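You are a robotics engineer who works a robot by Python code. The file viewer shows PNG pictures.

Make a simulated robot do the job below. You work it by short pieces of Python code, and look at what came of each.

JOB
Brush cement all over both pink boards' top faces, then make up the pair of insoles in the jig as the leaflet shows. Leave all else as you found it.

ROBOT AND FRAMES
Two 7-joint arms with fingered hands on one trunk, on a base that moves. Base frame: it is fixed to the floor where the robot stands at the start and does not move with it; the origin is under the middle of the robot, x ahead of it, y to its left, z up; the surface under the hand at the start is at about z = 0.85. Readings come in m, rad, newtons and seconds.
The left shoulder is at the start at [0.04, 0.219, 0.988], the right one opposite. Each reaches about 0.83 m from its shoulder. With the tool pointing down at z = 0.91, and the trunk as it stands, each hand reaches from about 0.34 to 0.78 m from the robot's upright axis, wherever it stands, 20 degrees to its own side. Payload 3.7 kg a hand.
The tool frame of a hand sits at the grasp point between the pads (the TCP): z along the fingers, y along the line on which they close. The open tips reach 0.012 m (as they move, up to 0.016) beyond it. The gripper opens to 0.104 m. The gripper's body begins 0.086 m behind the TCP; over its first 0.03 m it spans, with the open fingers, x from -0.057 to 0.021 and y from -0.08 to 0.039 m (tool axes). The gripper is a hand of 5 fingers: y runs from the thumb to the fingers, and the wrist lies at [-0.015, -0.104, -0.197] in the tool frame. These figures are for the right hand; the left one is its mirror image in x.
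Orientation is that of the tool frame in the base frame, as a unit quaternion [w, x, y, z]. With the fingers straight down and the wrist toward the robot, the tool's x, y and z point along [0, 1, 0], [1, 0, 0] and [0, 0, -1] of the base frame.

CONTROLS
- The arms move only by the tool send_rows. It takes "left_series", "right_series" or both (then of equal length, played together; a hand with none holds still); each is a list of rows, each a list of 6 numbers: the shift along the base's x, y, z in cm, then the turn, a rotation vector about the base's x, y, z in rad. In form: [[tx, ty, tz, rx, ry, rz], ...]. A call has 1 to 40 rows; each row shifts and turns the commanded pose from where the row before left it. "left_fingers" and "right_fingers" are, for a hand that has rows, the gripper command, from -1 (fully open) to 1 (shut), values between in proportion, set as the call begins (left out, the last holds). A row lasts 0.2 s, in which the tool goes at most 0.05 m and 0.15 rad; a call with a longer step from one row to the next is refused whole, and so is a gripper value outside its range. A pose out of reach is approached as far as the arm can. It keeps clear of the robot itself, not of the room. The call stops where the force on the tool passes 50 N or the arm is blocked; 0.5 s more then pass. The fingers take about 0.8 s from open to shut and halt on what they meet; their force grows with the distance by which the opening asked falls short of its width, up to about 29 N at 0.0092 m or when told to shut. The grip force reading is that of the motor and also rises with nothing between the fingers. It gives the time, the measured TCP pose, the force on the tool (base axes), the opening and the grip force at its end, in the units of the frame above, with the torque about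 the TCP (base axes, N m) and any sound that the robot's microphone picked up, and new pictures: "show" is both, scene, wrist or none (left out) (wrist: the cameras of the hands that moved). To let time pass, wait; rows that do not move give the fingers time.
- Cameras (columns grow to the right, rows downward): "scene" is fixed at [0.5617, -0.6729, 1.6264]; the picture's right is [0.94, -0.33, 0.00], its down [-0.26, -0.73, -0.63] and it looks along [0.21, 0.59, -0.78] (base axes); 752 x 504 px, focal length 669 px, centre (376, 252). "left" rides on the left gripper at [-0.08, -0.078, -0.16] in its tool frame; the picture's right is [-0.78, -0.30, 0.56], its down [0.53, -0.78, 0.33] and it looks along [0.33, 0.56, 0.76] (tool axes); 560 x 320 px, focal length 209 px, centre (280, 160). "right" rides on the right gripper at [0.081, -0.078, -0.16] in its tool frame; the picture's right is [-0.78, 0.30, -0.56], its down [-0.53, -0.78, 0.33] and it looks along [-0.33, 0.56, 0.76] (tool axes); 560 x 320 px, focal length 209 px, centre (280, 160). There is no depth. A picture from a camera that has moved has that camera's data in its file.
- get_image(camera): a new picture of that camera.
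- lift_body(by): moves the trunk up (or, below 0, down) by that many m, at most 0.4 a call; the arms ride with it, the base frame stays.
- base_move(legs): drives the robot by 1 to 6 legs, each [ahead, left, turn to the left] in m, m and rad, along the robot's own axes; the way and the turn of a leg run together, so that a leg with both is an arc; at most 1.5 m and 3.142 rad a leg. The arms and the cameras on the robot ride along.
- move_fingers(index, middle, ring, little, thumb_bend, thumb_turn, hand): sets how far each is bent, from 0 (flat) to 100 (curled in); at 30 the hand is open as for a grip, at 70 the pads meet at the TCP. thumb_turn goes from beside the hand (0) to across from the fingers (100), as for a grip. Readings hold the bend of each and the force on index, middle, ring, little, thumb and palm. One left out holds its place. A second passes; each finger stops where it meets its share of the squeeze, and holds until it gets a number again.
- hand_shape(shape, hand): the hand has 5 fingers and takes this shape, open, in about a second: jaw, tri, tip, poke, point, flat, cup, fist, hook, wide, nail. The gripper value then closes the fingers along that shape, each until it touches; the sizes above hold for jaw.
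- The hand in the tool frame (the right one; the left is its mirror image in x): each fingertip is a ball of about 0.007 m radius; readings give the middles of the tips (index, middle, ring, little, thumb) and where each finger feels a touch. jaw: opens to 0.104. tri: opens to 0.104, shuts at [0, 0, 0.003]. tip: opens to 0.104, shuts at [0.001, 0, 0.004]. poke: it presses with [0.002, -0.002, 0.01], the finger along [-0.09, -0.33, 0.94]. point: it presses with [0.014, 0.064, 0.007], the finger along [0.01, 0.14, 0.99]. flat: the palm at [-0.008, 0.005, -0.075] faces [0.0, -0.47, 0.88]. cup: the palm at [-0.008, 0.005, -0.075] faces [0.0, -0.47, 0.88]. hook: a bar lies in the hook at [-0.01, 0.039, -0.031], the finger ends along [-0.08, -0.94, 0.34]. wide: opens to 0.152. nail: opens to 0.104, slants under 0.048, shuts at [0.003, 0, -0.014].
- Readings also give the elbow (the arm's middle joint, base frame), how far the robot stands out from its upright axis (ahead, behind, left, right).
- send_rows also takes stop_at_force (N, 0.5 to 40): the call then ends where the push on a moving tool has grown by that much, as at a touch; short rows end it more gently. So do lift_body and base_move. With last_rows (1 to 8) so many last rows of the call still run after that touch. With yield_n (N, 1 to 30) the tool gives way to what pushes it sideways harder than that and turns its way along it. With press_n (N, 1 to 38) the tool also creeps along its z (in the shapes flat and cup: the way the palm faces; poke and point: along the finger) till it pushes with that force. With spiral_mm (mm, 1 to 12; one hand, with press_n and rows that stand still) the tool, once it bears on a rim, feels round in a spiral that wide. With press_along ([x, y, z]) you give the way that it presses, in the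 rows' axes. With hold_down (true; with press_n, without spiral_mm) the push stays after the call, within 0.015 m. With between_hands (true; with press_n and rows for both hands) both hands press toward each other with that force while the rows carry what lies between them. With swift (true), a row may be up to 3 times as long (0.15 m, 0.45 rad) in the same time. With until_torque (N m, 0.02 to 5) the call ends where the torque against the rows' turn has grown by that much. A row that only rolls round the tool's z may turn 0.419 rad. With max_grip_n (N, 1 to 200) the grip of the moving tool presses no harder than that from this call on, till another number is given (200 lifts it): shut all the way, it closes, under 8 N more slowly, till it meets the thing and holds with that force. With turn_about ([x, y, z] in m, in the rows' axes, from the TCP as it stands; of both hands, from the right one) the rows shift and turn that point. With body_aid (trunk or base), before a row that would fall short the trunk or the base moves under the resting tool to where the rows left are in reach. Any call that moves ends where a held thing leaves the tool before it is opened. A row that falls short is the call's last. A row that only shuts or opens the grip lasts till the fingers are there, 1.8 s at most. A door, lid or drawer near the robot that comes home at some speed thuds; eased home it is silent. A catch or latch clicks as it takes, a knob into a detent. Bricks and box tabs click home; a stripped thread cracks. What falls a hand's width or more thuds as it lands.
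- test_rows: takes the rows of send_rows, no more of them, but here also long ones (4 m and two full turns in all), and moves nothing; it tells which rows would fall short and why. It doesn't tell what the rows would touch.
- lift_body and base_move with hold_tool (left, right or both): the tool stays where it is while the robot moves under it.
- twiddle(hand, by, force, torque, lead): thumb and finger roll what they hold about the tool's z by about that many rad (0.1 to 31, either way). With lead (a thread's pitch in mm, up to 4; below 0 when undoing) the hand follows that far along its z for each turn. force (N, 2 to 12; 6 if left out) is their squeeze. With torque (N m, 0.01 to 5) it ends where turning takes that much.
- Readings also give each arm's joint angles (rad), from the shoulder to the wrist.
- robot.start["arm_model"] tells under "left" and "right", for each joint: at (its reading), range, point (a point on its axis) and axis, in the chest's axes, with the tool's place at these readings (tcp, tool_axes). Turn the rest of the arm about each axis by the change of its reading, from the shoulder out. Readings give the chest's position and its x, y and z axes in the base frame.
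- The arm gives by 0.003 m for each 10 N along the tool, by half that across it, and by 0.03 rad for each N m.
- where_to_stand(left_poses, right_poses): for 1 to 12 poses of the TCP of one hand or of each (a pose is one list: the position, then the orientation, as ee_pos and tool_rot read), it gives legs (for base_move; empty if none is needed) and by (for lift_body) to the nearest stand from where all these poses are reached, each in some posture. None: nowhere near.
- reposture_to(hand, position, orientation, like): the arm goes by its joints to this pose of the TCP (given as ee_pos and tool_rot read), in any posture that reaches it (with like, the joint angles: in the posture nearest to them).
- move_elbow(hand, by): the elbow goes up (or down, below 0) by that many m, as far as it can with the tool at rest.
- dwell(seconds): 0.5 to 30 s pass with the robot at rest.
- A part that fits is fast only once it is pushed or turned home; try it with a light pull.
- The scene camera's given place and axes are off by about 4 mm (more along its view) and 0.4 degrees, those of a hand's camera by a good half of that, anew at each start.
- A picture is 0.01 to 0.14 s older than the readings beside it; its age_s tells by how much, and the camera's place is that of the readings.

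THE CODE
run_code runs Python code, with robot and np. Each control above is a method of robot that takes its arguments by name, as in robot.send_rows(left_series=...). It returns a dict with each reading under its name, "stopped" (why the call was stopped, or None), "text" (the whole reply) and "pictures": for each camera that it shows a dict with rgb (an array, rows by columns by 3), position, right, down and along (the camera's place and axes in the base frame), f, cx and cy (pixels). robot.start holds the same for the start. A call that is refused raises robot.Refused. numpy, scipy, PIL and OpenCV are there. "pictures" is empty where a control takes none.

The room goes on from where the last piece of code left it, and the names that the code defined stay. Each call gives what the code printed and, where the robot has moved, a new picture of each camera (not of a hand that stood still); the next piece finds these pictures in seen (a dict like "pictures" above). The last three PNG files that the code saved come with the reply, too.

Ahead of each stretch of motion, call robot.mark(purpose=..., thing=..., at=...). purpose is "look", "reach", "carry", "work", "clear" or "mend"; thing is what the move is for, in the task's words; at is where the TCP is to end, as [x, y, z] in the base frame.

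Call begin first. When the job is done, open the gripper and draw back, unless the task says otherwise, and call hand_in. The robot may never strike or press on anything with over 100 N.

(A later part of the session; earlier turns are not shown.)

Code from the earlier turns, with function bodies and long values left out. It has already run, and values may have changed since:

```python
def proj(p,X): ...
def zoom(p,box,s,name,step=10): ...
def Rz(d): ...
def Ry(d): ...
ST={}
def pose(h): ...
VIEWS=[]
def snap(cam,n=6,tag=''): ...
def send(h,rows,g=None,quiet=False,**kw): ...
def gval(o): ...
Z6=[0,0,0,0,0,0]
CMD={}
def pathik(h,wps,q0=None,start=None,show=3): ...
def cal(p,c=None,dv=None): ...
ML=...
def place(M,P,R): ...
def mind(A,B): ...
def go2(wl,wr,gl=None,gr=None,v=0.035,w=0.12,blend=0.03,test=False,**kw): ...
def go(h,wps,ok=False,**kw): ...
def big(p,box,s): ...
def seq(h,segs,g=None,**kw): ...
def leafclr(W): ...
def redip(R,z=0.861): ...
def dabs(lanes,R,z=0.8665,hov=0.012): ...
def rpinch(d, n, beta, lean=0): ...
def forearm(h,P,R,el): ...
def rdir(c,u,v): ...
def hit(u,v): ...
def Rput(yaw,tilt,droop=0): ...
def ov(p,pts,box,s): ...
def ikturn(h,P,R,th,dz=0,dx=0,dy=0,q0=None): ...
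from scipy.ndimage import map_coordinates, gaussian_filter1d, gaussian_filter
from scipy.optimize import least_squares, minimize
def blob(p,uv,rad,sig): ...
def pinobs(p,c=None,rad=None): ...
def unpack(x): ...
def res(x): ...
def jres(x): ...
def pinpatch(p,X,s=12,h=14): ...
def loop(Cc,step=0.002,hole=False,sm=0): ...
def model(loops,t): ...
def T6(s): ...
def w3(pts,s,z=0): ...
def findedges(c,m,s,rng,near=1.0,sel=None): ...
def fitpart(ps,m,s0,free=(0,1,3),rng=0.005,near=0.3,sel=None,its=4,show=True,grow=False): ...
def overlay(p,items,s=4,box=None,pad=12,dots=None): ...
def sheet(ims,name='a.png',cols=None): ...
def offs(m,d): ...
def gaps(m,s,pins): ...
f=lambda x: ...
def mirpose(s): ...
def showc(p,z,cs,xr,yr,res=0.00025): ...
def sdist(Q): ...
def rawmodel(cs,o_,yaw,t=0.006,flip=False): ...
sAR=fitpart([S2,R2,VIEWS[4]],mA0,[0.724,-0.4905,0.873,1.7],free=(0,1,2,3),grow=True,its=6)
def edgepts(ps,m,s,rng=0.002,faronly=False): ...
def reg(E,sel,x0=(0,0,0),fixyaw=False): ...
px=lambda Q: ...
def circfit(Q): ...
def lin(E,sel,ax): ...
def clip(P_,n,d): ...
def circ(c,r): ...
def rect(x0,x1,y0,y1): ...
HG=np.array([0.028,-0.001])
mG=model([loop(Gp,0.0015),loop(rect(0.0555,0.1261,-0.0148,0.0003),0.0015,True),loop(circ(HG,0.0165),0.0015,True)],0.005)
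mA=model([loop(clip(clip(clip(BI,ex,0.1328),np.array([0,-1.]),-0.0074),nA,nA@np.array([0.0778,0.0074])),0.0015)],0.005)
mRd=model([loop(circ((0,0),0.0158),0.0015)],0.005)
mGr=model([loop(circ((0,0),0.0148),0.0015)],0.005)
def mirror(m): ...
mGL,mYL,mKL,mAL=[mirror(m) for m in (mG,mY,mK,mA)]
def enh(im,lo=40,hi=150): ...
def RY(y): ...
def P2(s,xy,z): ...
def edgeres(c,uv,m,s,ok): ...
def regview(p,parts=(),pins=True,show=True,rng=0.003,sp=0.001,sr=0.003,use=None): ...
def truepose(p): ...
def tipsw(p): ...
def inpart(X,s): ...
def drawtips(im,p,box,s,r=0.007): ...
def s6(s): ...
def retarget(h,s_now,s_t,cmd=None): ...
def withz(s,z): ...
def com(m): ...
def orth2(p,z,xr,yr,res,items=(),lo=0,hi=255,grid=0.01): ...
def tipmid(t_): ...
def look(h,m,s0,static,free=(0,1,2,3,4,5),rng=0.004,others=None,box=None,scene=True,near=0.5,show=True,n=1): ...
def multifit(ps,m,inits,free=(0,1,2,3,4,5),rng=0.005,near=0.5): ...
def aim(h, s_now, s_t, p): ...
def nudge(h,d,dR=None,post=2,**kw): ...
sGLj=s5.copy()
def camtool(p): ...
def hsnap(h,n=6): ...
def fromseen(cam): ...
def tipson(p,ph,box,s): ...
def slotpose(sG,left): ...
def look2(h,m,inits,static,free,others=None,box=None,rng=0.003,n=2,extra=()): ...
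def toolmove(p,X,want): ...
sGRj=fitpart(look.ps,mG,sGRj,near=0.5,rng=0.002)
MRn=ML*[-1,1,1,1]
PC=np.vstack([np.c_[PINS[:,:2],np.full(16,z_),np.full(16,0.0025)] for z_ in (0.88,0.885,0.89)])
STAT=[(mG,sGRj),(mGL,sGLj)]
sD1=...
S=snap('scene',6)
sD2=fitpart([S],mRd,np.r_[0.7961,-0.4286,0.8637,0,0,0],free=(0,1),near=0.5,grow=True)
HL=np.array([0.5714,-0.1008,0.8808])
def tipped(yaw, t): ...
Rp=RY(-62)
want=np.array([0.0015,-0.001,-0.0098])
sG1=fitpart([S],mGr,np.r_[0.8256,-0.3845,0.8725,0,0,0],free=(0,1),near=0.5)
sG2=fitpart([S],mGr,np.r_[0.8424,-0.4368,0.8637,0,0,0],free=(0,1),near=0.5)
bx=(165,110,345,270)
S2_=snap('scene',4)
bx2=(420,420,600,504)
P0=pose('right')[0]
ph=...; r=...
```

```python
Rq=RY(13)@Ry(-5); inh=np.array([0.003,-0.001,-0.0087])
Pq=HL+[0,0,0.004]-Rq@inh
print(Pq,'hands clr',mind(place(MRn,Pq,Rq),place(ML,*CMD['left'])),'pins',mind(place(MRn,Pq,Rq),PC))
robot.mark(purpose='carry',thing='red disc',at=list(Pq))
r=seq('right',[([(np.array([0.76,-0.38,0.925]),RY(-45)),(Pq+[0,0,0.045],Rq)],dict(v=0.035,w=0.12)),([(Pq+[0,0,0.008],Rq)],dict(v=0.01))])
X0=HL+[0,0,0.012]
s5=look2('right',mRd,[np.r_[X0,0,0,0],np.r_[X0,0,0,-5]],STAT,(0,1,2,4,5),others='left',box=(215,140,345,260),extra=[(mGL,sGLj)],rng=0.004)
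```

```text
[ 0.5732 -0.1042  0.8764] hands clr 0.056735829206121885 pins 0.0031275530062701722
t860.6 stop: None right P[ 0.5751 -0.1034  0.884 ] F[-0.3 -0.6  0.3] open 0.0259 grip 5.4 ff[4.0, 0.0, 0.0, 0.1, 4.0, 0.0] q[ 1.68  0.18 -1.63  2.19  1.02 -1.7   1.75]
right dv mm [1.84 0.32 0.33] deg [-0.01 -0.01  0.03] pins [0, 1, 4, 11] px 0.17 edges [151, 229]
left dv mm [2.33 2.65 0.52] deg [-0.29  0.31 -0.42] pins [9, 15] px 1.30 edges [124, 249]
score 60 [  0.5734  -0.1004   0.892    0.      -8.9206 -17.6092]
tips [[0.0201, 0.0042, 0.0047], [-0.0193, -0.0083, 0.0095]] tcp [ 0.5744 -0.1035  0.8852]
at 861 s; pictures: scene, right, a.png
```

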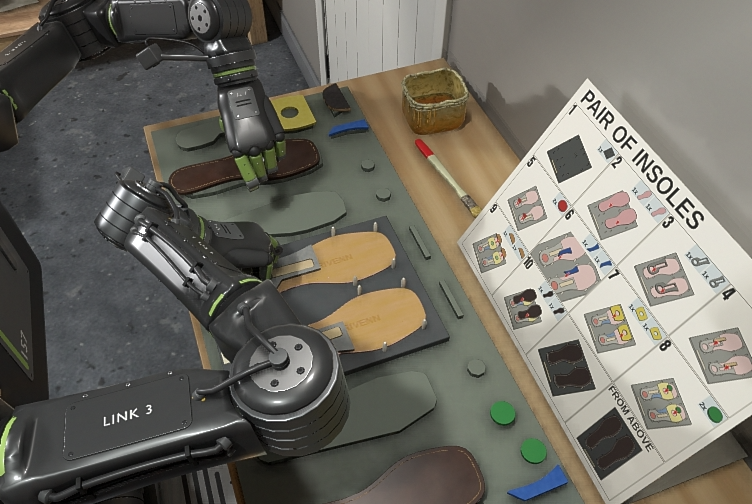

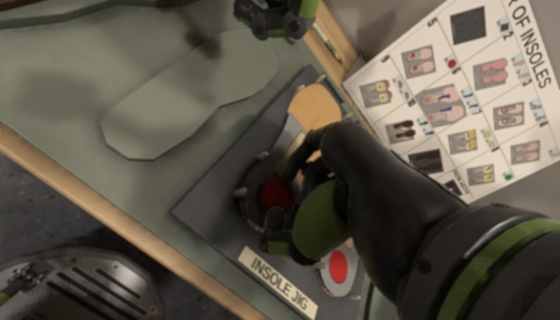

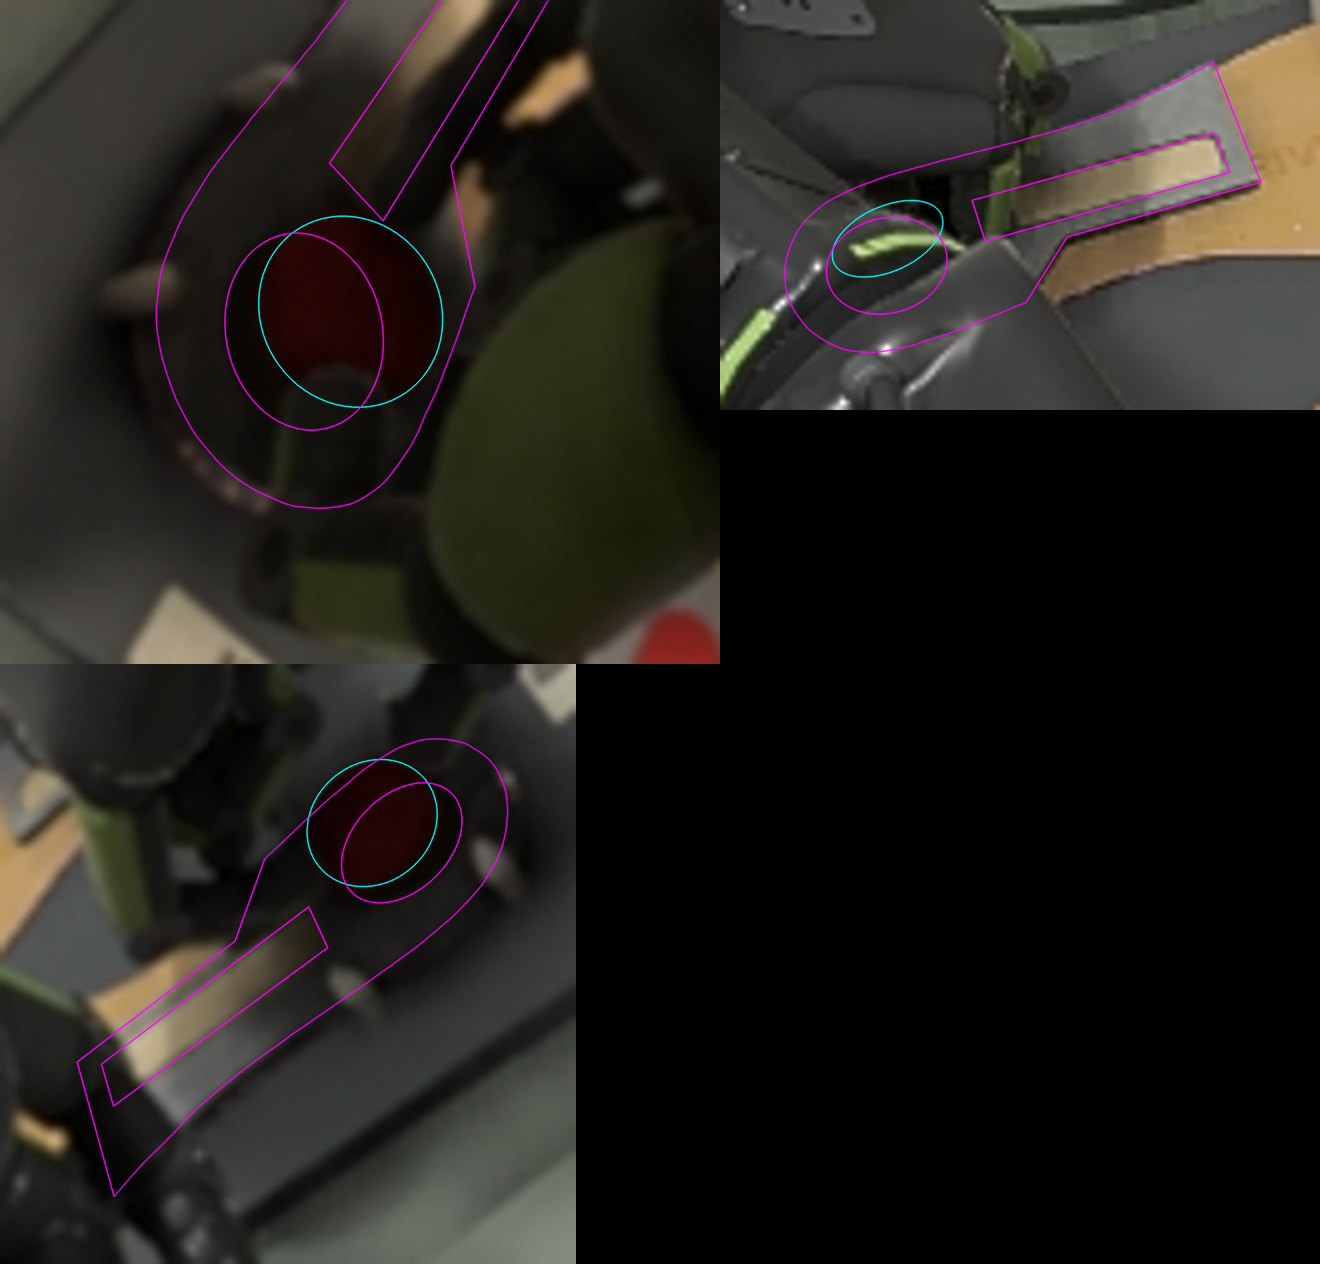

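```python
ph=hsnap('right',10); pl=hsnap('left',10)
def bright(p,hi=70):
    q=dict(p); q['rgb']=enh(p['rgb'],0,hi).astype(float); return q
regview(ph,STAT+[(mRd,withz(sD1,0.8808)*[1,1,1,1,0,0])],use=[0,1,2,3,4,5,11]); regview(pl,[(mGL,sGLj)],use=[0,1,2,3])
phb,plb=bright(ph),bright(pl)
print(truepose(ph)[0],truepose(ph)[0]+truepose(ph)[1]@inh)
s5=multifit([phb,plb],mRd,[np.r_[X0,0,0,0],np.r_[X0,0,0,-10]],free=(0,1,2,4,5),rng=0.003)
bxr=(235,160,315,235)
u=proj(cal(pl),s5[:3]); bxl=(int(u[0]-35),int(u[1]-33),int(u[0]+35),int(u[1]+33))
sheet([big(phb,bxr,8),overlay(phb,[(mRd,s5),(mGL,sGLj)],8,bxr),big(plb,bxl,9),overlay(plb,[(mRd,s5),(mGL,sGLj)],9,bxl)],cols=2)
```

```text
right dv mm [1.77 0.36 0.38] deg [0.02 0.01 0.05] pins [0, 1, 4, 11] px 0.18 edges [151, 220, 66]
left dv mm [0.94 2.89 1.2 ] deg [-0.17  0.08  0.15] pins [3] px 1.13 edges [252]
[ 0.5744 -0.1034  0.8853] [ 0.5726 -0.1     0.8937]
score 66 [  0.5736  -0.1007   0.8915   0.      -7.0681 -18.2977]
at 861 s; pictures: a.png
```

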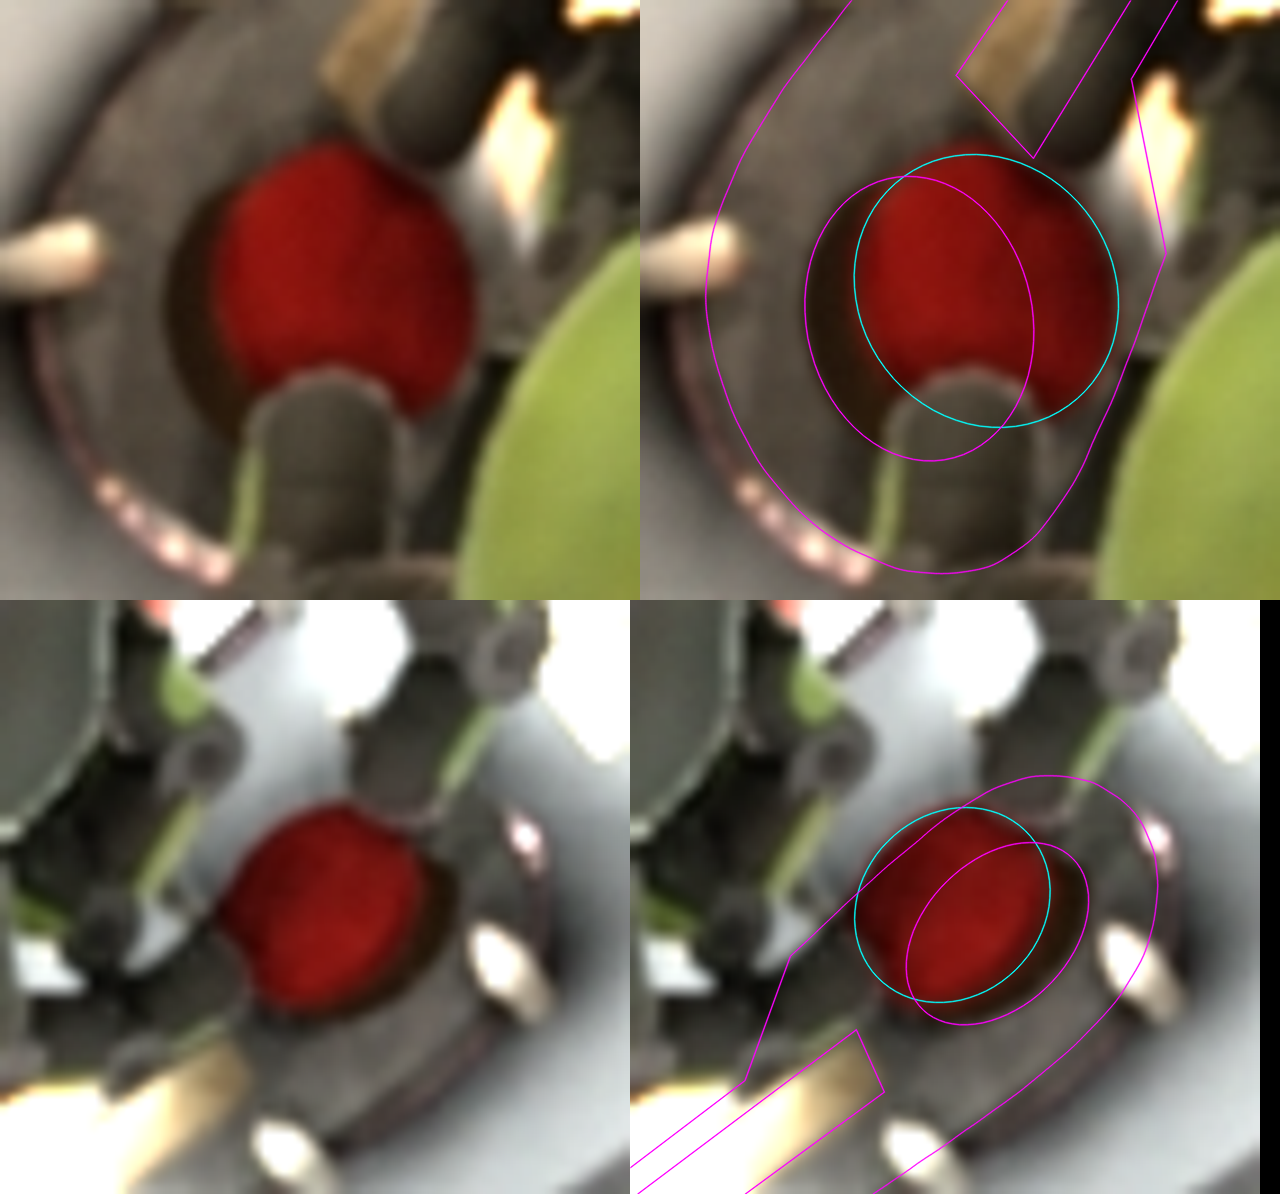

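```python
CH={'red':np.array([1,-0.6,-0.4]),'green':np.array([-0.6,1,-0.4]),'blue':np.array([-0.8,-0.2,1]),'yellow':np.array([0.3,0.7,-1]),'cork':np.array([1,-0.2,-0.8])}
def silpts(c,m,s):
    P_,R_=T6(s); X=w3(m['p'],s); N=np.c_[m['n'],np.zeros(len(X))]@R_.T
    zz=np.where(((c['position']-X)*N).sum(1)>0,-m['t'],0.0); return X+np.outer(zz,R_[:,2]),N,zz
def occl(c,X,sph):
    if sph is None or len(sph)==0: return np.zeros(len(X),bool)
    D=X-c['position']; L=np.linalg.norm(D,axis=1); D=D/L[:,None]; V=sph[:,:3]-c['position']
    t=D@V.T; dist=np.sqrt(np.maximum((V**2).sum(1)[None]-t**2,0))
    return ((dist<sph[None,:,3])&(t<L[:,None]+0.003)).any(1)
def tipsph(p,r=0.0095):
    T=tipsw(p)[[0,4]]; Rn=truepose(p)[1]
    ex=[T[0]+Rn@[0,0.006,-0.005],T[0]+Rn@[0,0.013,-0.011],T[1]+Rn@[0,-0.008,-0.001],T[1]+Rn@[0,-0.016,-0.002],T[1]+Rn@[0,-0.024,-0.003]]
    A=np.vstack([T,ex]); return np.c_[A,np.full(len(A),r)]
def silfit(ps,m,s0,col,free=(0,1,2,4,5),rng=0.004,sph=None,its=6,prior=None,show=True):
    s=s6(s0).astype(float).copy(); free=list(free); sc=np.array([1,1,1,1000,1000,1000.])[free]; cs=[cal(p) for p in ps]
    Ds=[c['rgb'].astype(float)@CH[col] for c in cs]
    for it in range(its):
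        E=[]; rg=rng if it<its-2 else min(rng,0.002)
        for c,D in zip(cs,Ds):
            X,N,zz=silpts(c,m,s); ts=np.arange(-rg-0.001,rg+0.001,0.0002); uv=proj(c,X[:,None]+N[:,None]*ts[None,:,None])
            f=map_coordinates(D,[uv[...,1]-0.5,uv[...,0]-0.5],order=1,cval=np.nan); good=np.isfinite(f).all(1); f=np.nan_to_num(f)
            g=-gaussian_filter1d(f,2.5,axis=1,order=1); k=g.argmax(1); st=g.max(1)
            ok=good&(k>3)&(k<len(ts)-4)&~occl(c,X,sph)
            if ok.sum()>3: ok&=st>0.3*np.percentile(st[ok],70)
            E.append((c,uv[np.arange(len(k)),k][ok],ok,zz[ok]))
        def f(x):
            s_=s.copy(); s_[free]=x*sc; P_,R_=T6(s_); r=[]
            for c,uv,ok,zz in E:
                dd=c['along']+np.outer((uv[:,0]-c['cx'])/c['f'],c['right'])+np.outer((uv[:,1]-c['cy'])/c['f'],c['down'])
                o_=(c['position']-P_)@R_; dd=dd@R_; Y=o_[:2]-dd[:,:2]*((o_[2]-zz)/dd[:,2])[:,None]
                r.append(((Y-m['p'][ok])*m['n'][ok]).sum(1))
            if prior is not None: r.append(((s_-s6(prior[0]))/np.array(prior[1]))[free]*0.001)
            return np.concatenate(r)
        o=least_squares(f,s[free]/sc,loss='cauchy',f_scale=0.0005 if it else 0.001,x_scale=0.001); s[free]=o.x*sc
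    if show: print('sil',np.round(s,4),'res %.2f mm'%(np.median(np.abs(o.fun))*1000),'n',[int(e[2].sum()) for e in E])
    silfit.E=E; return s
def lower(m,s): P_,R_=T6(s6(s)); q=s6(s).copy(); q[:3]=P_-m['t']*R_[:,2]; return q
regview(plb,[(mGL,sGLj)],pins=False); regview(plb,[(mGL,sGLj)],pins=False,sp=0.002)
sp_=tipsph(ph)
s5=silfit([phb,plb],mRd,np.r_[0.573,-0.100,0.8937,0,0,-5],'red',sph=sp_)
sheet([overlay(phb,[(mRd,s5),(mGL,sGLj),(mRd,lower(mRd,s5))],8,bxr,dots=silfit.E[0][1]),overlay(plb,[(mRd,s5),(mGL,sGLj),(mRd,lower(mRd,s5))],9,bxl,dots=silfit.E[1][1])],cols=2)
```

```text
left dv mm [1.04 3.25 2.11] deg [-0.07 -0.1   0.01] pins [] px 0.00 edges [209]
left dv mm [1.05 4.1  3.17] deg [-0.03 -0.08 -0.07] pins [] px 0.00 edges [208]
sil [ 0.5738 -0.1007  0.8939  0.      0.1776 -6.0261] res 0.21 mm n [46, 49]
at 861 s; pictures: a.png
```

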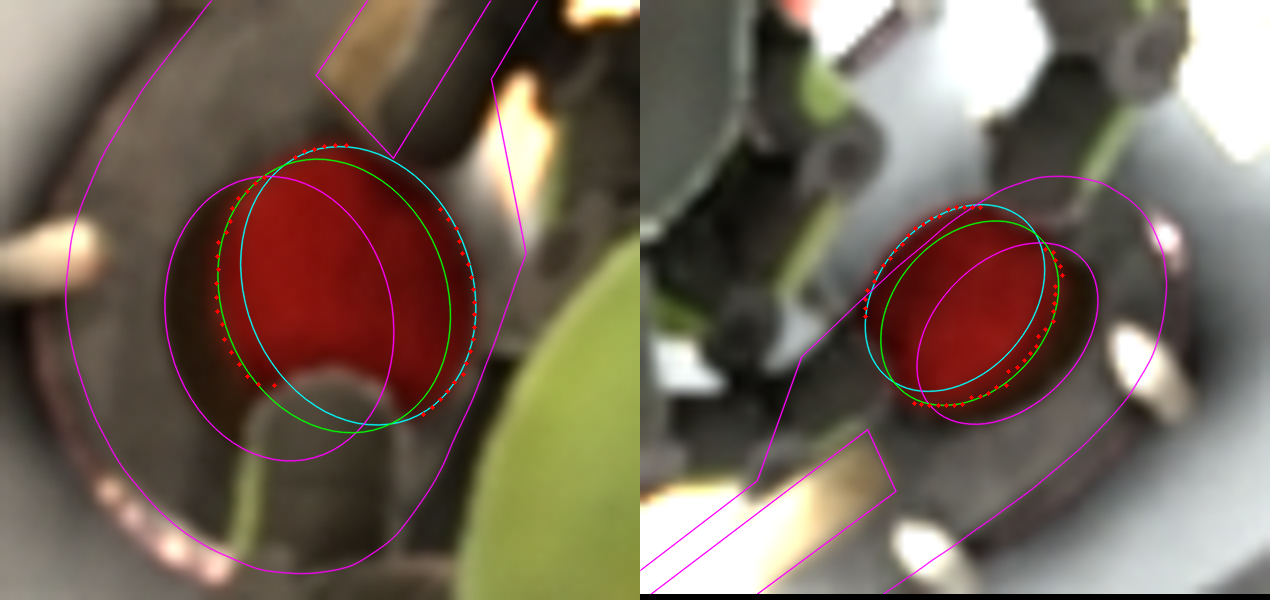

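```python
print(w3([HG],sGLj))
r=nudge('right',(-0.0022,0.0003,-0.0062))
def seeheld(h,m,s0,col,static,other=None,hi=70,free=(0,1,2,4,5),extra=(),n=6,half=38,use=None,prior=None,rng=0.004,scene=False):
    a=hsnap(h,n); regview(a,static,use=use); ab=bright(a,hi); ps=[ab]
    if other:
        b=hsnap(other,n); bb=bright(b,hi); regview(bb,static,pins=False); ps.append(bb)
    if scene: ps.append(snap('scene',n))
    s=silfit(ps,m,s0,col,free=free,sph=tipsph(a),prior=prior,rng=rng); ims=[]
    for p_,e in zip(ps,silfit.E):
        uv=proj(cal(p_),w3(m['polys'][0],s)); u=(uv.min(0)+uv.max(0))/2; hf=max(half*0.6,(uv.max(0)-uv.min(0)).max()/2+14)
        b_=(int(u[0]-hf),int(u[1]-hf),int(u[0]+hf),int(u[1]+hf))
        ims.append(overlay(p_,[(m,s)]+list(extra)+[(m,lower(m,s))],640/(2*hf),b_,dots=e[1]))
    sheet(ims,cols=2); seeheld.ps=ps; print('tcp',truepose(a)[0]); return s
s5=seeheld('right',mRd,s5+[-0.0022,0.0003,-0.0062,0,0,0],'red',[(mGL,sGLj),(mG,sGRj)],other='left',extra=[(mGL,sGLj)])
```

```text
[[ 0.5715 -0.1028  0.8808]]
asked [-2.2  0.3 -6.2] got [-2.7  1.  -6.3] F [-0.2, 0.7, 0.0] ff [3.9, 0.0, 0.0, 0.1, 3.8, 0.0] None
right dv mm [ 0.49  0.32 -0.83] deg [-0.07 -0.07 -0.02] pins [1, 4, 11, 12, 15] px 0.33 edges [203, 149]
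left dv mm [0.49 2.81 0.89] deg [-0.39 -0.68 -0.07] pins [] px 0.00 edges [197, 133]
sil [ 0.5712 -0.0996  0.8886  0.      3.5987 -2.6487] res 0.36 mm n [46, 49]
tcp [ 0.5727 -0.1028  0.8776]
at 862 s; pictures: scene, right, a.png
```

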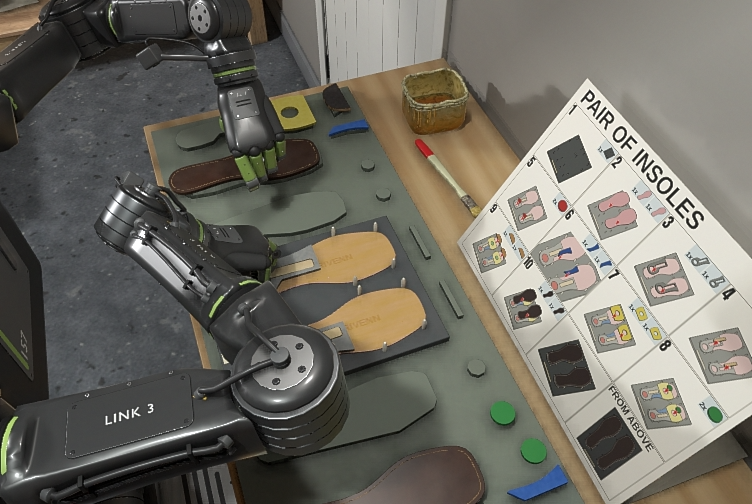

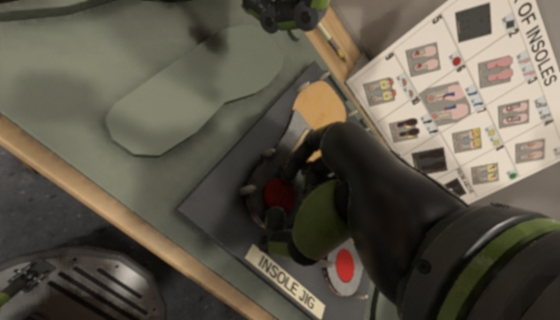

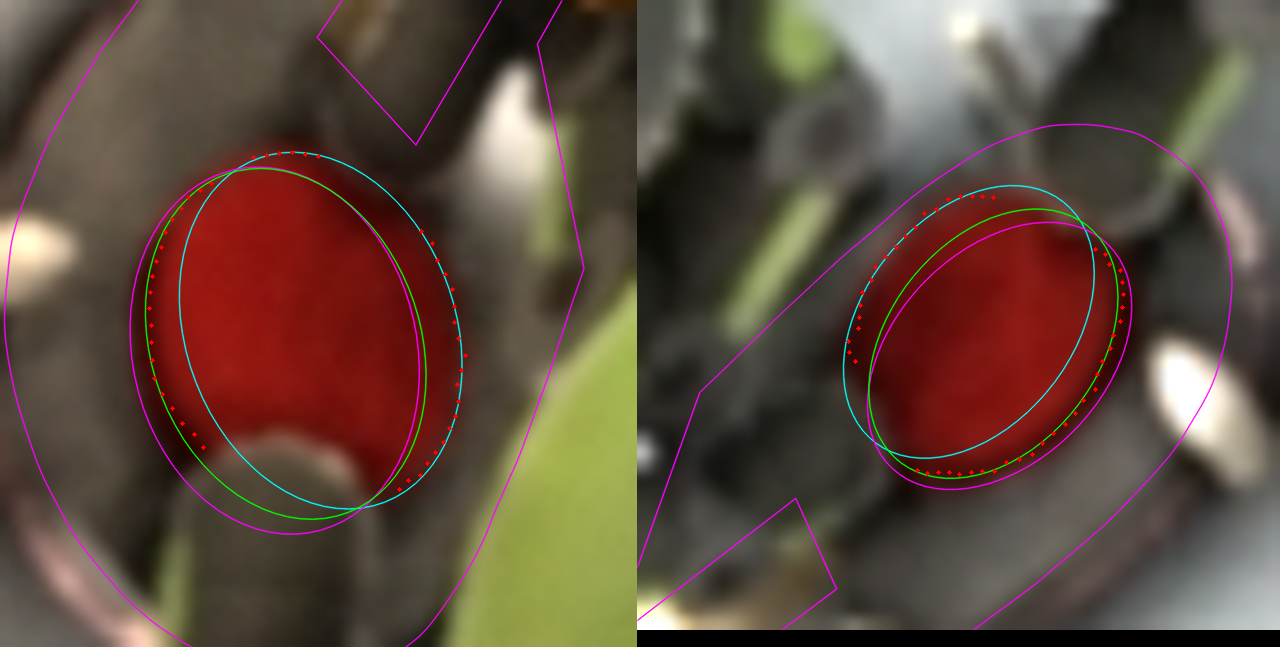

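```python
r=nudge('right',(0,-0.0009,-0.0038),stop_at_force=2)
s5=seeheld('right',mRd,np.r_[0.5714,-0.1008,0.8845,0,0,-5],'red',[(mGL,sGLj),(mG,sGRj)],other='left',extra=[(mGL,sGLj)],rng=0.003)
```

```text
asked [ 0.  -0.9 -3.8] got [-0.5 -2.2 -3. ] F [-0.3, 0.4, -0.2] ff [4.9, 0.0, 0.0, 0.0, 4.6, 0.0] None
right dv mm [0.35 0.08 0.61] deg [-0.11  0.09 -0.15] pins [0, 1, 4, 11, 12, 15] px 0.43 edges [202, 145]
left dv mm [1.29 3.39 1.57] deg [-0.23 -0.36 -0.29] pins [] px 0.00 edges [189, 156]
sil [ 0.5697 -0.0999  0.8867  0.      2.5939  1.2771] res 0.26 mm n [45, 49]
tcp [ 0.5718 -0.1032  0.8754]
at 864 s; pictures: scene, right, a.png
```

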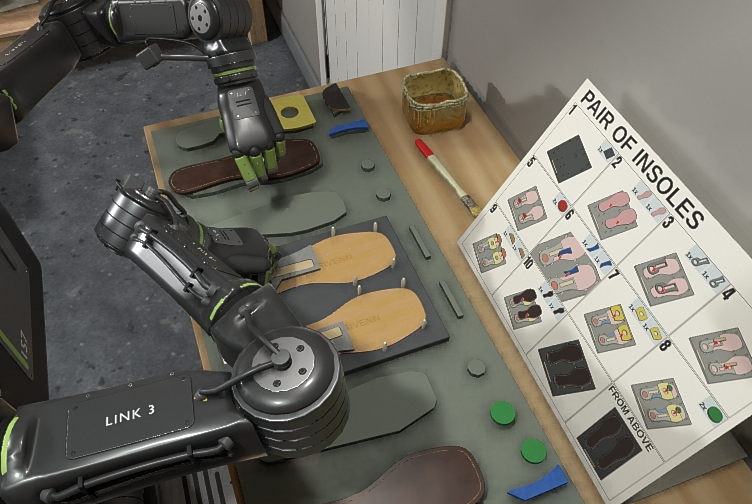

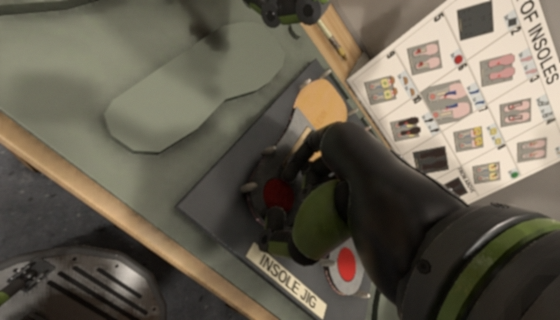

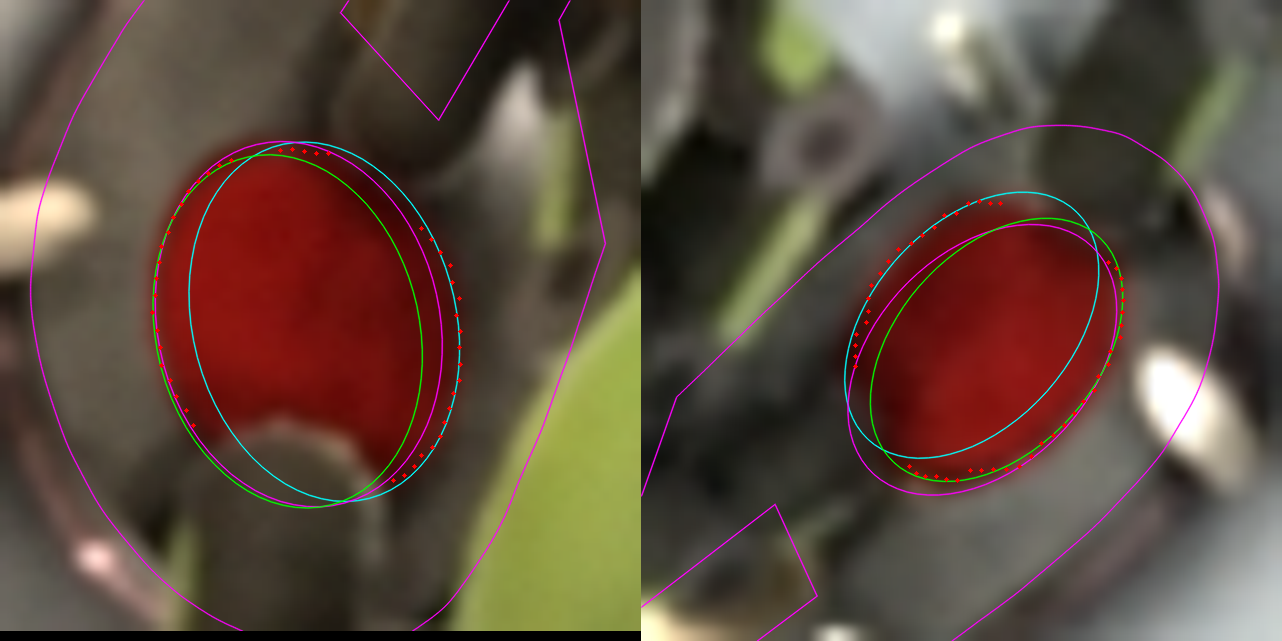

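```python
P,R=pose('right')
robot.mark(purpose='clear',thing='red disc',at=list(P+[0,0,0.035]))
rows=[[0,0,0.03,0,0,0],Z6,Z6,[0,0,0.3,0,0,0],[0,0,0.8,0,0,0],[0,0,1.4,0,0,0],[0,0,1.0,0,0,0]]
r=send('right',rows,gval(0.038),max_grip_n=200)
CMD['right']=None
ph=hsnap('right',4); regview(ph,STAT); pl=hsnap('left',4); regview(pl,STAT)
phb,plb=bright(ph,110),bright(pl,110)
sD2j=multifit([phb,plb],mRd,[np.r_[HL,0,0,0],np.r_[HL+[0,0,0.003],0,0,-6]],free=(0,1,2,4,5),rng=0.003)
sheet([overlay(phb,[(mRd,sD2j)],650,pad=25),overlay(plb,[(mRd,sD2j)],650,pad=25)])
```

```text
t866.3 stop: None right P[ 0.5714 -0.1014  0.908 ] F[ 0.   1.1 -0.1] open 0.0394 grip 0.1 ff[0.0, 0.0, 0.0, 0.0, 0.0, 0.0] q[ 1.73  0.18 -1.57  2.19  1.09 -1.72  1.74]
right dv mm [0.88 0.44 0.74] deg [ 0.02 -0.11  0.  ] pins [0, 1, 4, 6, 10, 11] px 0.24 edges [122, 353]
left dv mm [-0.18  1.62 -0.22] deg [-0.14 -1.09  0.14] pins [6, 8, 9, 15] px 0.52 edges [135, 295]
score 92 [ 0.5715 -0.1003  0.8809  0.     -2.8267 -2.4119]
at 866 s; pictures: scene, right, a.png
```

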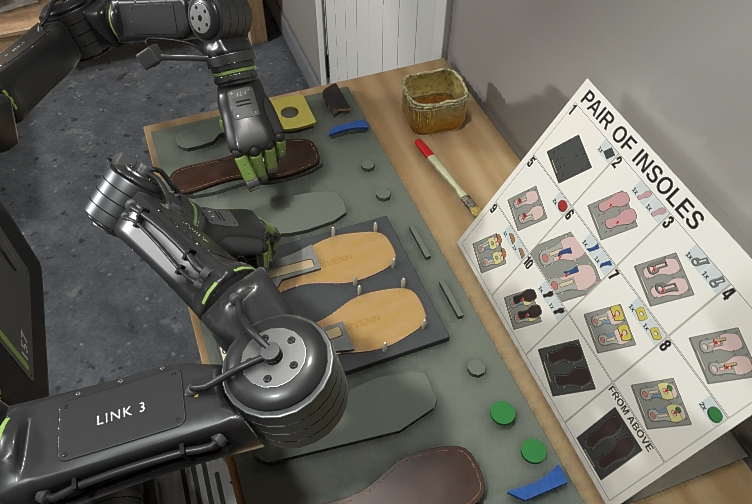

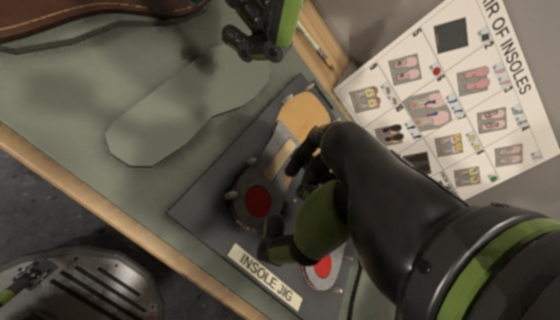

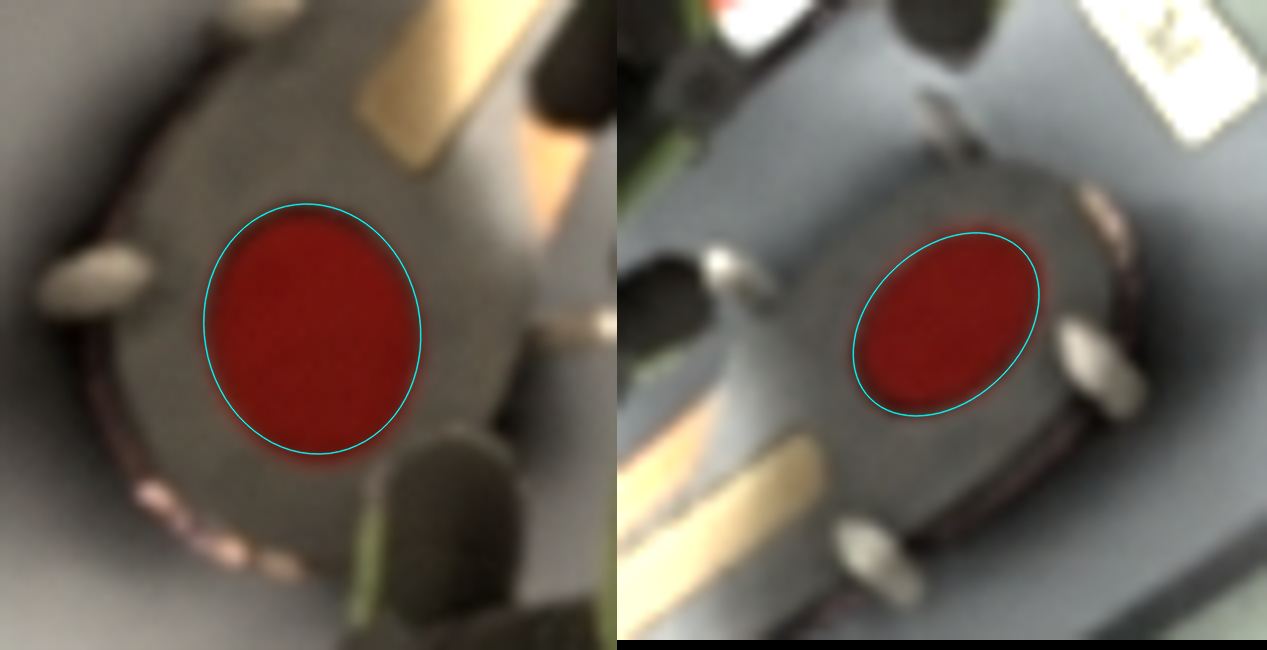

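```python
S=snap('scene',8)
print(com(mA),np.round(mA['polys'][0][::max(1,len(mA['polys'][0])//24)],4))
def frompt(m,xy,z,yaw):
    c_=com(m)[0]; o=np.array(xy)-Rz(yaw)[:2,:2]@c_; return np.r_[o,z,yaw,0,0]
sARn=multifit([S],mA,[frompt(mA,(0.829+dx,-0.479+dy),0.8725,0) for dx in (-0.003,0.003) for dy in (-0.003,0.003)],free=(0,1,3),rng=0.005)
sALn=multifit([S],mAL,[frompt(mAL,(0.815+dx,0.18+dy),0.8725,yw) for dx in (-0.005,0,0.005) for dy in (-0.005,0,0.005) for yw in (-5,5)],free=(0,1,3),rng=0.005)
sheet([overlay(S,[(mA,sARn)],600),overlay(S,[(mAL,sALn)],600)])
cand=[]
for p in VIEWS:
    if p['cam']=='right':
        a=p['rgb'].astype(float); n=((a[...,0]>120)&(a[...,0]>2.2*a[...,1])&(a[...,1]>1.6*a[...,2])).sum()
        if n>300: cand.append(p); print(p['id'],n,np.round(p['position'],3))
```

```text
(array([0.1037, 0.0158]), 9.834902945966496) [[0.1328 0.03  ]
 [0.13   0.0288]
 [0.1271 0.0277]
 [0.1243 0.0266]
 [0.1215 0.0256]
 [0.1186 0.0248]
 [0.1158 0.024 ]
 [0.113  0.0232]
 [0.1101 0.0225]
 [0.1073 0.0222]
 [0.1045 0.0218]
 [0.1017 0.0214]
 [0.0989 0.0212]
 [0.0961 0.0212]
 [0.0933 0.0212]
 [0.0905 0.0212]
 [0.0877 0.0212]
 [0.0849 0.0214]
 [0.0821 0.0217]
 [0.0793 0.0218]
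 [0.0765 0.0221]
 [0.0737 0.0225]
 [0.0709 0.0229]
 [0.0681 0.0232]
 [0.0653 0.0236]
 [0.0778 0.0074]]
score 93 [ 0.7256 -0.4986  0.8725  2.2733  0.      0.    ]
score 71 [0.7058 0.1905 0.8725 1.3478 0.     0.    ]
38 308 [ 0.483 -0.592  1.22 ]
275 2120 [ 0.722 -0.14   1.238]
292 382 [ 0.671 -0.28   1.181]
404 2659 [ 0.83  -0.326  1.03 ]
405 2724 [ 0.83  -0.324  1.016]
407 2744 [ 0.83  -0.325  1.015]
408 2685 [ 0.83  -0.323  1.045]
at 866 s; pictures: a.png
```

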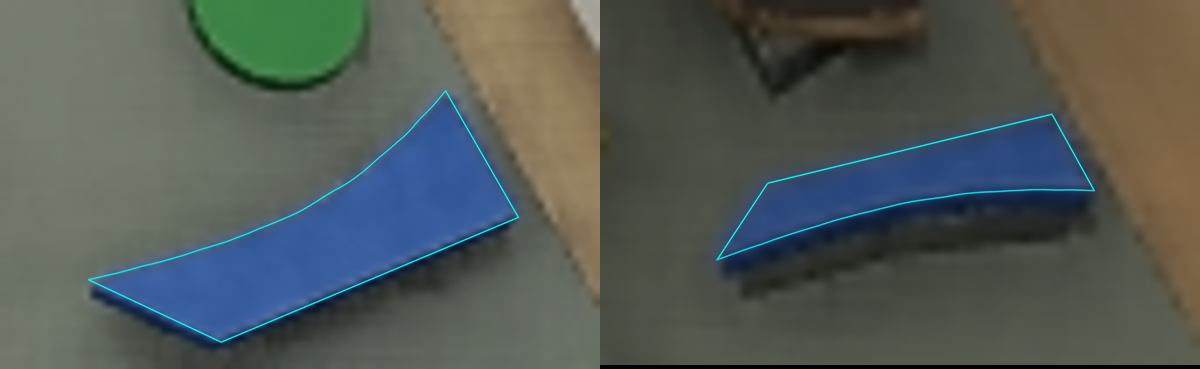

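```python
sheet([zoom(VIEWS[275],(0,0,560,320),2.2,None,step=20),zoom(VIEWS[404],(0,0,560,320),2.2,None,step=20)],cols=1)
```

```text
at 866 s; pictures: a.png
```

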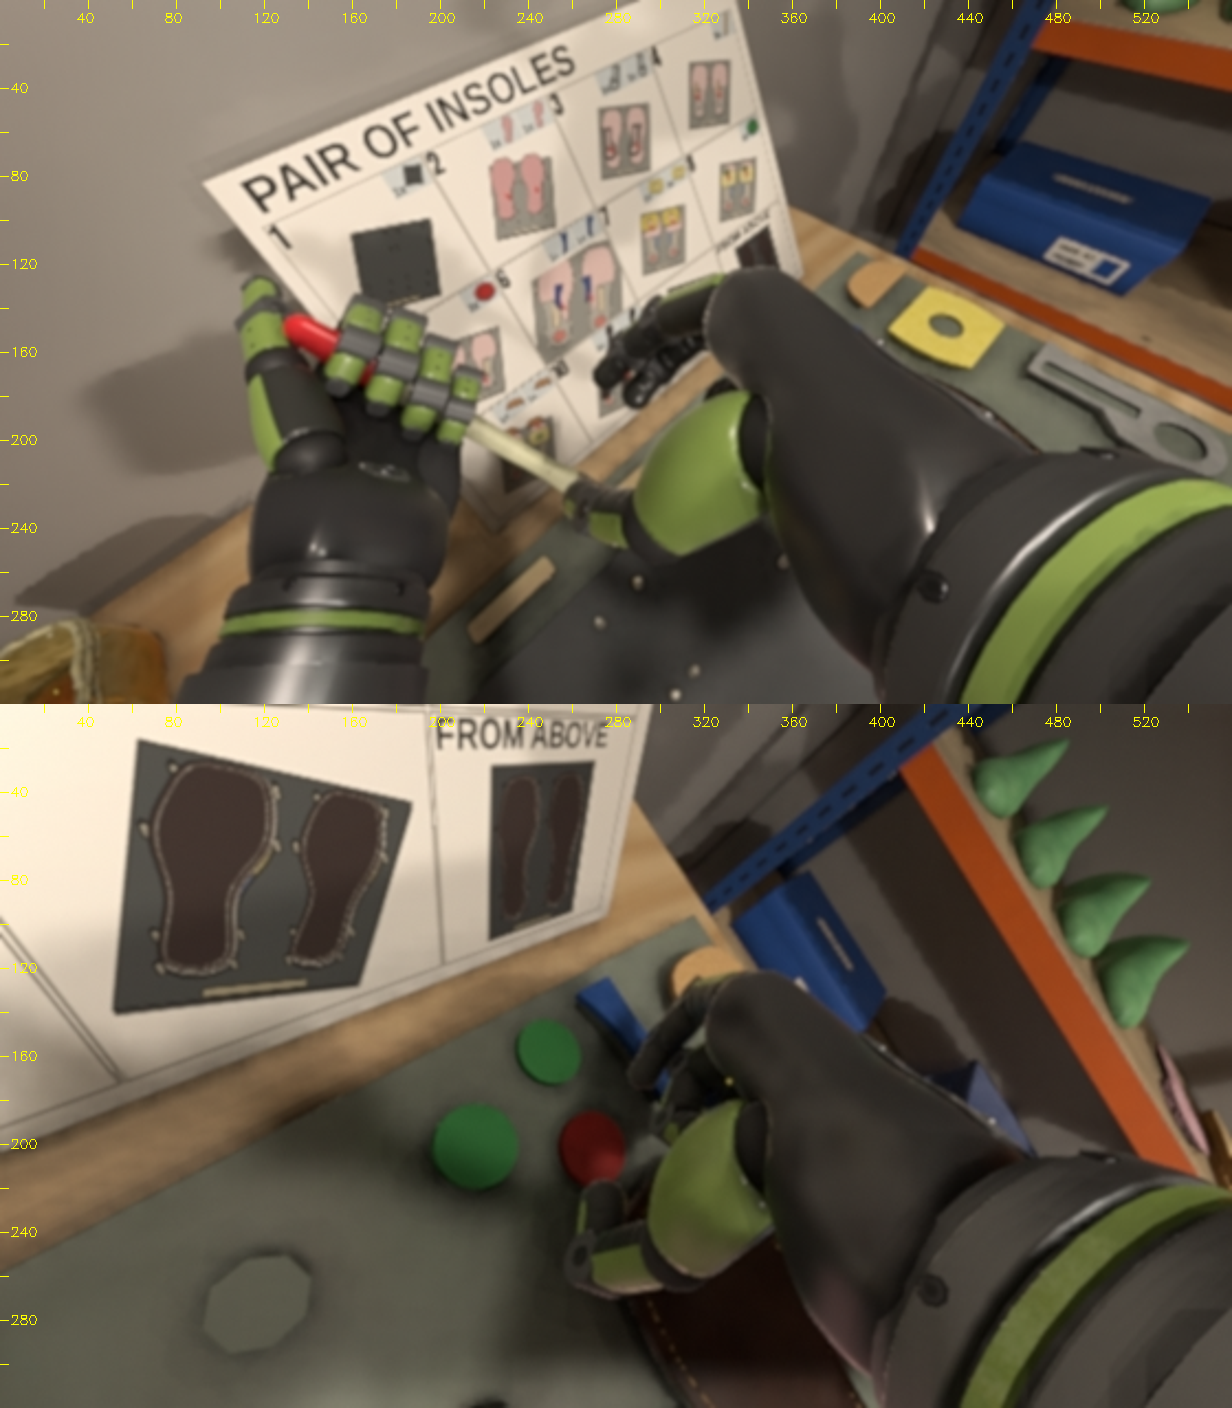

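```python
def tri(obs):
    A=np.zeros((3,3));b=np.zeros(3)
    for p,uv in obs:
        c=cal(p); d=c['along']+(uv[0]-c['cx'])/c['f']*c['right']+(uv[1]-c['cy'])/c['f']*c['down']; d/=np.linalg.norm(d)
        M=np.eye(3)-np.outer(d,d); A+=M; b+=M@c['position']
    return np.linalg.solve(A,b)
print(tri([(VIEWS[275],(469,22)),(VIEWS[404],(409,29))]))
GA=np.array([0.1025,0.0145]); GAL=GA*[1,-1]
wantR=np.array([0.0025,-0.001,-0.0095]); wantL=wantR*[-1,1,1]
RpR=RY(90+sARn[3]); RpL=RY(-90+sALn[3])
PpR=w3([GA],sARn)[0]-RpR@wantR; PpL=w3([GAL],sALn)[0]-RpL@wantL
print(PpR,PpL,leafclr(place(MRn,PpR,RpR)))
q,(P_,R_),w=pathik('right',[(np.array([0.66,-0.22,0.95]),RY(40)),(PpR+[0,0,0.05],RpR),(PpR,RpR)],show=5); print(w)
sT=s6(sGRj); PtR=w3([GA],sT)[0]-RY(92)@wantR
q,(P_,R_),w=pathik('right',[(PpR+[0,0,0.06],RpR),(PtR+[0,0,0.05],RY(92)),(PtR,RY(92))],q0=q,start=(P_,R_),show=5); print(w,mind(place(MRn,PtR+[0,0,0.003],RY(92)),PC))
q,(P_,R_),w=pathik('left',[(PpL+[0,0,0.05],RpL),(PpL,RpL)],show=5); print(w)
W=place(ML,PpL,RpL); print('max x',(W[:,0]+W[:,3]).max())
PtL=w3([GAL],s6(sGLj))[0]-RY(-89)@wantL
q,(P_,R_),w=pathik('left',[(PpL+[0,0,0.06],RpL),(PtL+[0,0,0.05],RY(-89)),(PtL,RY(-89))],q0=q,start=(P_,R_),show=5); print(w,mind(place(ML,PtL+[0,0,0.003],RY(-89)),PC))
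```

```text
[ 0.9269 -1.1333  0.899 ]
[ 0.8299 -0.4789  0.863 ] [0.8112 0.1775 0.863 ] 0.029817911570654648
0 [ 0.5833 -0.1173  0.9136] e0.000 mg0.31 [ 1.78  0.27 -1.61  2.21  1.1  -1.59  1.65] [ 0.57 -0.43  1.14]
5 [ 0.6814 -0.2527  0.9453] e0.000 mg0.51 [ 1.73  0.88 -1.55  2.    1.51 -1.05  0.37] [ 0.48 -0.59  1.11]
10 [ 0.775  -0.3953  0.9249] e0.000 mg0.67 [ 1.56  0.86 -1.39  1.24  2.03 -1.34 -0.95] [ 0.49 -0.59  1.08]
15 [ 0.8299 -0.4789  0.863 ] e0.013 mg0.00 [ 1.54  0.38 -1.34  0.04  1.96 -1.77 -1.89] [ 0.57 -0.46  1.07]
(np.float64(0.013313074258092679), np.float64(0.0019982216479463855))
0 [ 0.8299 -0.4789  0.8831] e0.013 mg0.00 [ 1.58  0.38 -1.33  0.04  1.94 -1.8  -1.87] [ 0.57 -0.46  1.08]
5 [ 0.7567 -0.3617  0.9223] e0.612 mg0.00 [ 1.71 -0.4  -1.53  0.03  1.71 -2.01 -3.  ] [ 0.54 -0.22  1.12]
10 [ 0.6678 -0.2193  0.9215] e0.581 mg0.00 [ 1.7  -0.4  -1.56  0.03  1.72 -2.01 -3.  ] [ 0.54 -0.22  1.11]
13 [ 0.6507 -0.1919  0.8713] e0.571 mg0.00 [ 1.58 -0.4  -1.57  0.03  1.72 -2.01 -3.  ] [ 0.55 -0.22  1.08]
(np.float64(0.6359319643035476), np.float64(0.0)) 0.009627961825545739
0 [0.6307 0.051  0.9378] e0.000 mg0.60 [ 1.34  1.03 -1.07  1.87  1.97 -1.4  -0.72] [0.43 0.34 1.04]
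5 [0.7619 0.1429 0.9198] e0.000 mg0.40 [ 1.45  0.8  -1.18  1.08  1.97 -1.61 -1.24] [0.49 0.29 1.06]
9 [0.8112 0.1775 0.863 ] e0.000 mg0.35 [ 1.47  0.57 -1.26  0.5   1.95 -1.65 -1.61] [0.53 0.23 1.05]
(np.float64(3.1278416272427795e-14), np.float64(0.30231188174383883))
max x 0.8787297846862997
0 [0.8112 0.1775 0.883 ] e0.000 mg0.33 [ 1.5   0.58 -1.27  0.5   1.96 -1.68 -1.59] [0.53 0.23 1.06]
5 [0.7448 0.0576 0.9223] e0.000 mg0.57 [ 1.49  0.78 -1.28  1.32  2.01 -1.44 -1.02] [0.5  0.29 1.06]
10 [ 0.6641 -0.0883  0.9215] e0.000 mg0.77 [ 1.5   0.67 -1.33  1.74  1.85 -1.2  -0.52] [0.52 0.26 1.06]
13 [ 0.6487 -0.1161  0.8713] e0.000 mg0.71 [ 1.41  0.62 -1.39  1.8   1.73 -1.1  -0.45] [0.52 0.25 1.04]
(np.float64(2.7726744639291472e-14), np.float64(0.2997441423224063)) 0.010062481085454733
at 866 s; pictures: none, as the robot has not moved
```

```python
GA=np.array([0.101,0.0144]); GAL=GA*[1,-1]
RpR=RY(90+sARn[3])@Ry(-11); RpL=RY(-90+sALn[3])@Ry(6)
print(RpR@[0,0,1],RpL@[0,0,1])
PpR=w3([GA],sARn)[0]-RpR@wantR; PpL=w3([GAL],sALn)[0]-RpL@wantL
wr=[(np.array([0.66,-0.22,0.945]),RY(40)@Ry(-7)),(PpR+[0,0,0.04],RpR)]; wl=[(PpL+[0,0,0.04],RpL)]
q,(P_,R_),w=pathik('right',wr+[(PpR,RpR)],show=0); print(w,q)
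if w[0]<0.001 and w[1]>0.1:
    robot.mark(purpose='reach',thing='blue arches',at=list(PpR))
    go2(wl,wr,gl=gval(0.024),gr=gval(0.024))
    go2([(PpL+[0,0,0.018],RpL)],[(PpR+[0,0,0.018],RpR)],v=0.008)
    ph=hsnap('right',4); pl=hsnap('left',4)
    regview(ph,[(mA,sARn),(mGr,sG1),(mGr,sG2)],pins=False); regview(pl,[(mAL,sALn)],pins=False)
    print(toolmove(ph,w3([GA],sARn)[0],wantR),toolmove(pl,w3([GAL],sALn)[0],wantL),ph['tips'][[0,4]],pl['tips'][[0,4]])
    bxR=(185,110,345,270); bxL=(215,110,375,270)
    sheet([drawtips(overlay(bright(pl,150),[(mAL,sALn)],4.5,bxL),pl,bxL,4.5),drawtips(overlay(bright(ph,150),[(mA,sARn),(mGr,sG1),(mGr,sG2)],4.5,bxR),ph,bxR,4.5)])
```

```text
[ 0.1907  0.0076 -0.9816] [ 0.1045  0.0025 -0.9945]
(np.float64(4.2118774921549534e-16), np.float64(0.28717275900823624)) [ 1.4604  0.6971 -1.3305  0.654   2.0478 -1.4994 -1.7349]
t870.4 stop: None
left P[0.8114 0.1776 0.9017] F[ 0.1 -0.3  0.3] open 0.0237 grip 0.0 ff[0.0, 0.0, 0.1, 0.1, 0.0, 0.0] q[ 1.42  0.69 -1.06  0.78  1.83 -1.63 -1.49]
right P[ 0.83   -0.4818  0.9059] F[-0.3 -0.3 -0.1] open 0.0248 grip 0.0 ff[0.1, 0.0, 0.1, 0.1, 0.0, 0.1] q[ 1.53  0.71 -1.31  0.68  2.03 -1.56 -1.68]
t871.4 stop: None
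left P[0.8115 0.1757 0.8789] F[ 0.2  0.2 -0.3] open 0.0237 grip 0.0 ff[0.1, 0.1, 0.0, 0.0, 0.0, 0.0] q[ 1.38  0.69 -1.05  0.78  1.82 -1.6  -1.5 ]
right P[ 0.8305 -0.4816  0.8834] F[0.6 0.2 0.2] open 0.0248 grip 0.1 ff[0.0, 0.0, 0.1, 0.0, 0.1, 0.0] q[ 1.48  0.71 -1.3   0.68  2.02 -1.53 -1.7 ]
right dv mm [0.55 1.05 1.01] deg [0.   0.02 0.04] pins [] px 0.00 edges [74, 61, 38]
left dv mm [ 0.41 -1.33  0.25] deg [ 0.   -0.01 -0.04] pins [] px 0.00 edges [77]
[-0.0012  0.0022 -0.0203] [-0.0005  0.0034 -0.0162] [[ 0.0031  0.0179 -0.0139]
 [ 0.0024 -0.0202 -0.0158]] [[-0.0017  0.019  -0.014 ]
 [-0.0018 -0.02   -0.0143]]
at 871 s; pictures: scene, right, left, a.png
```

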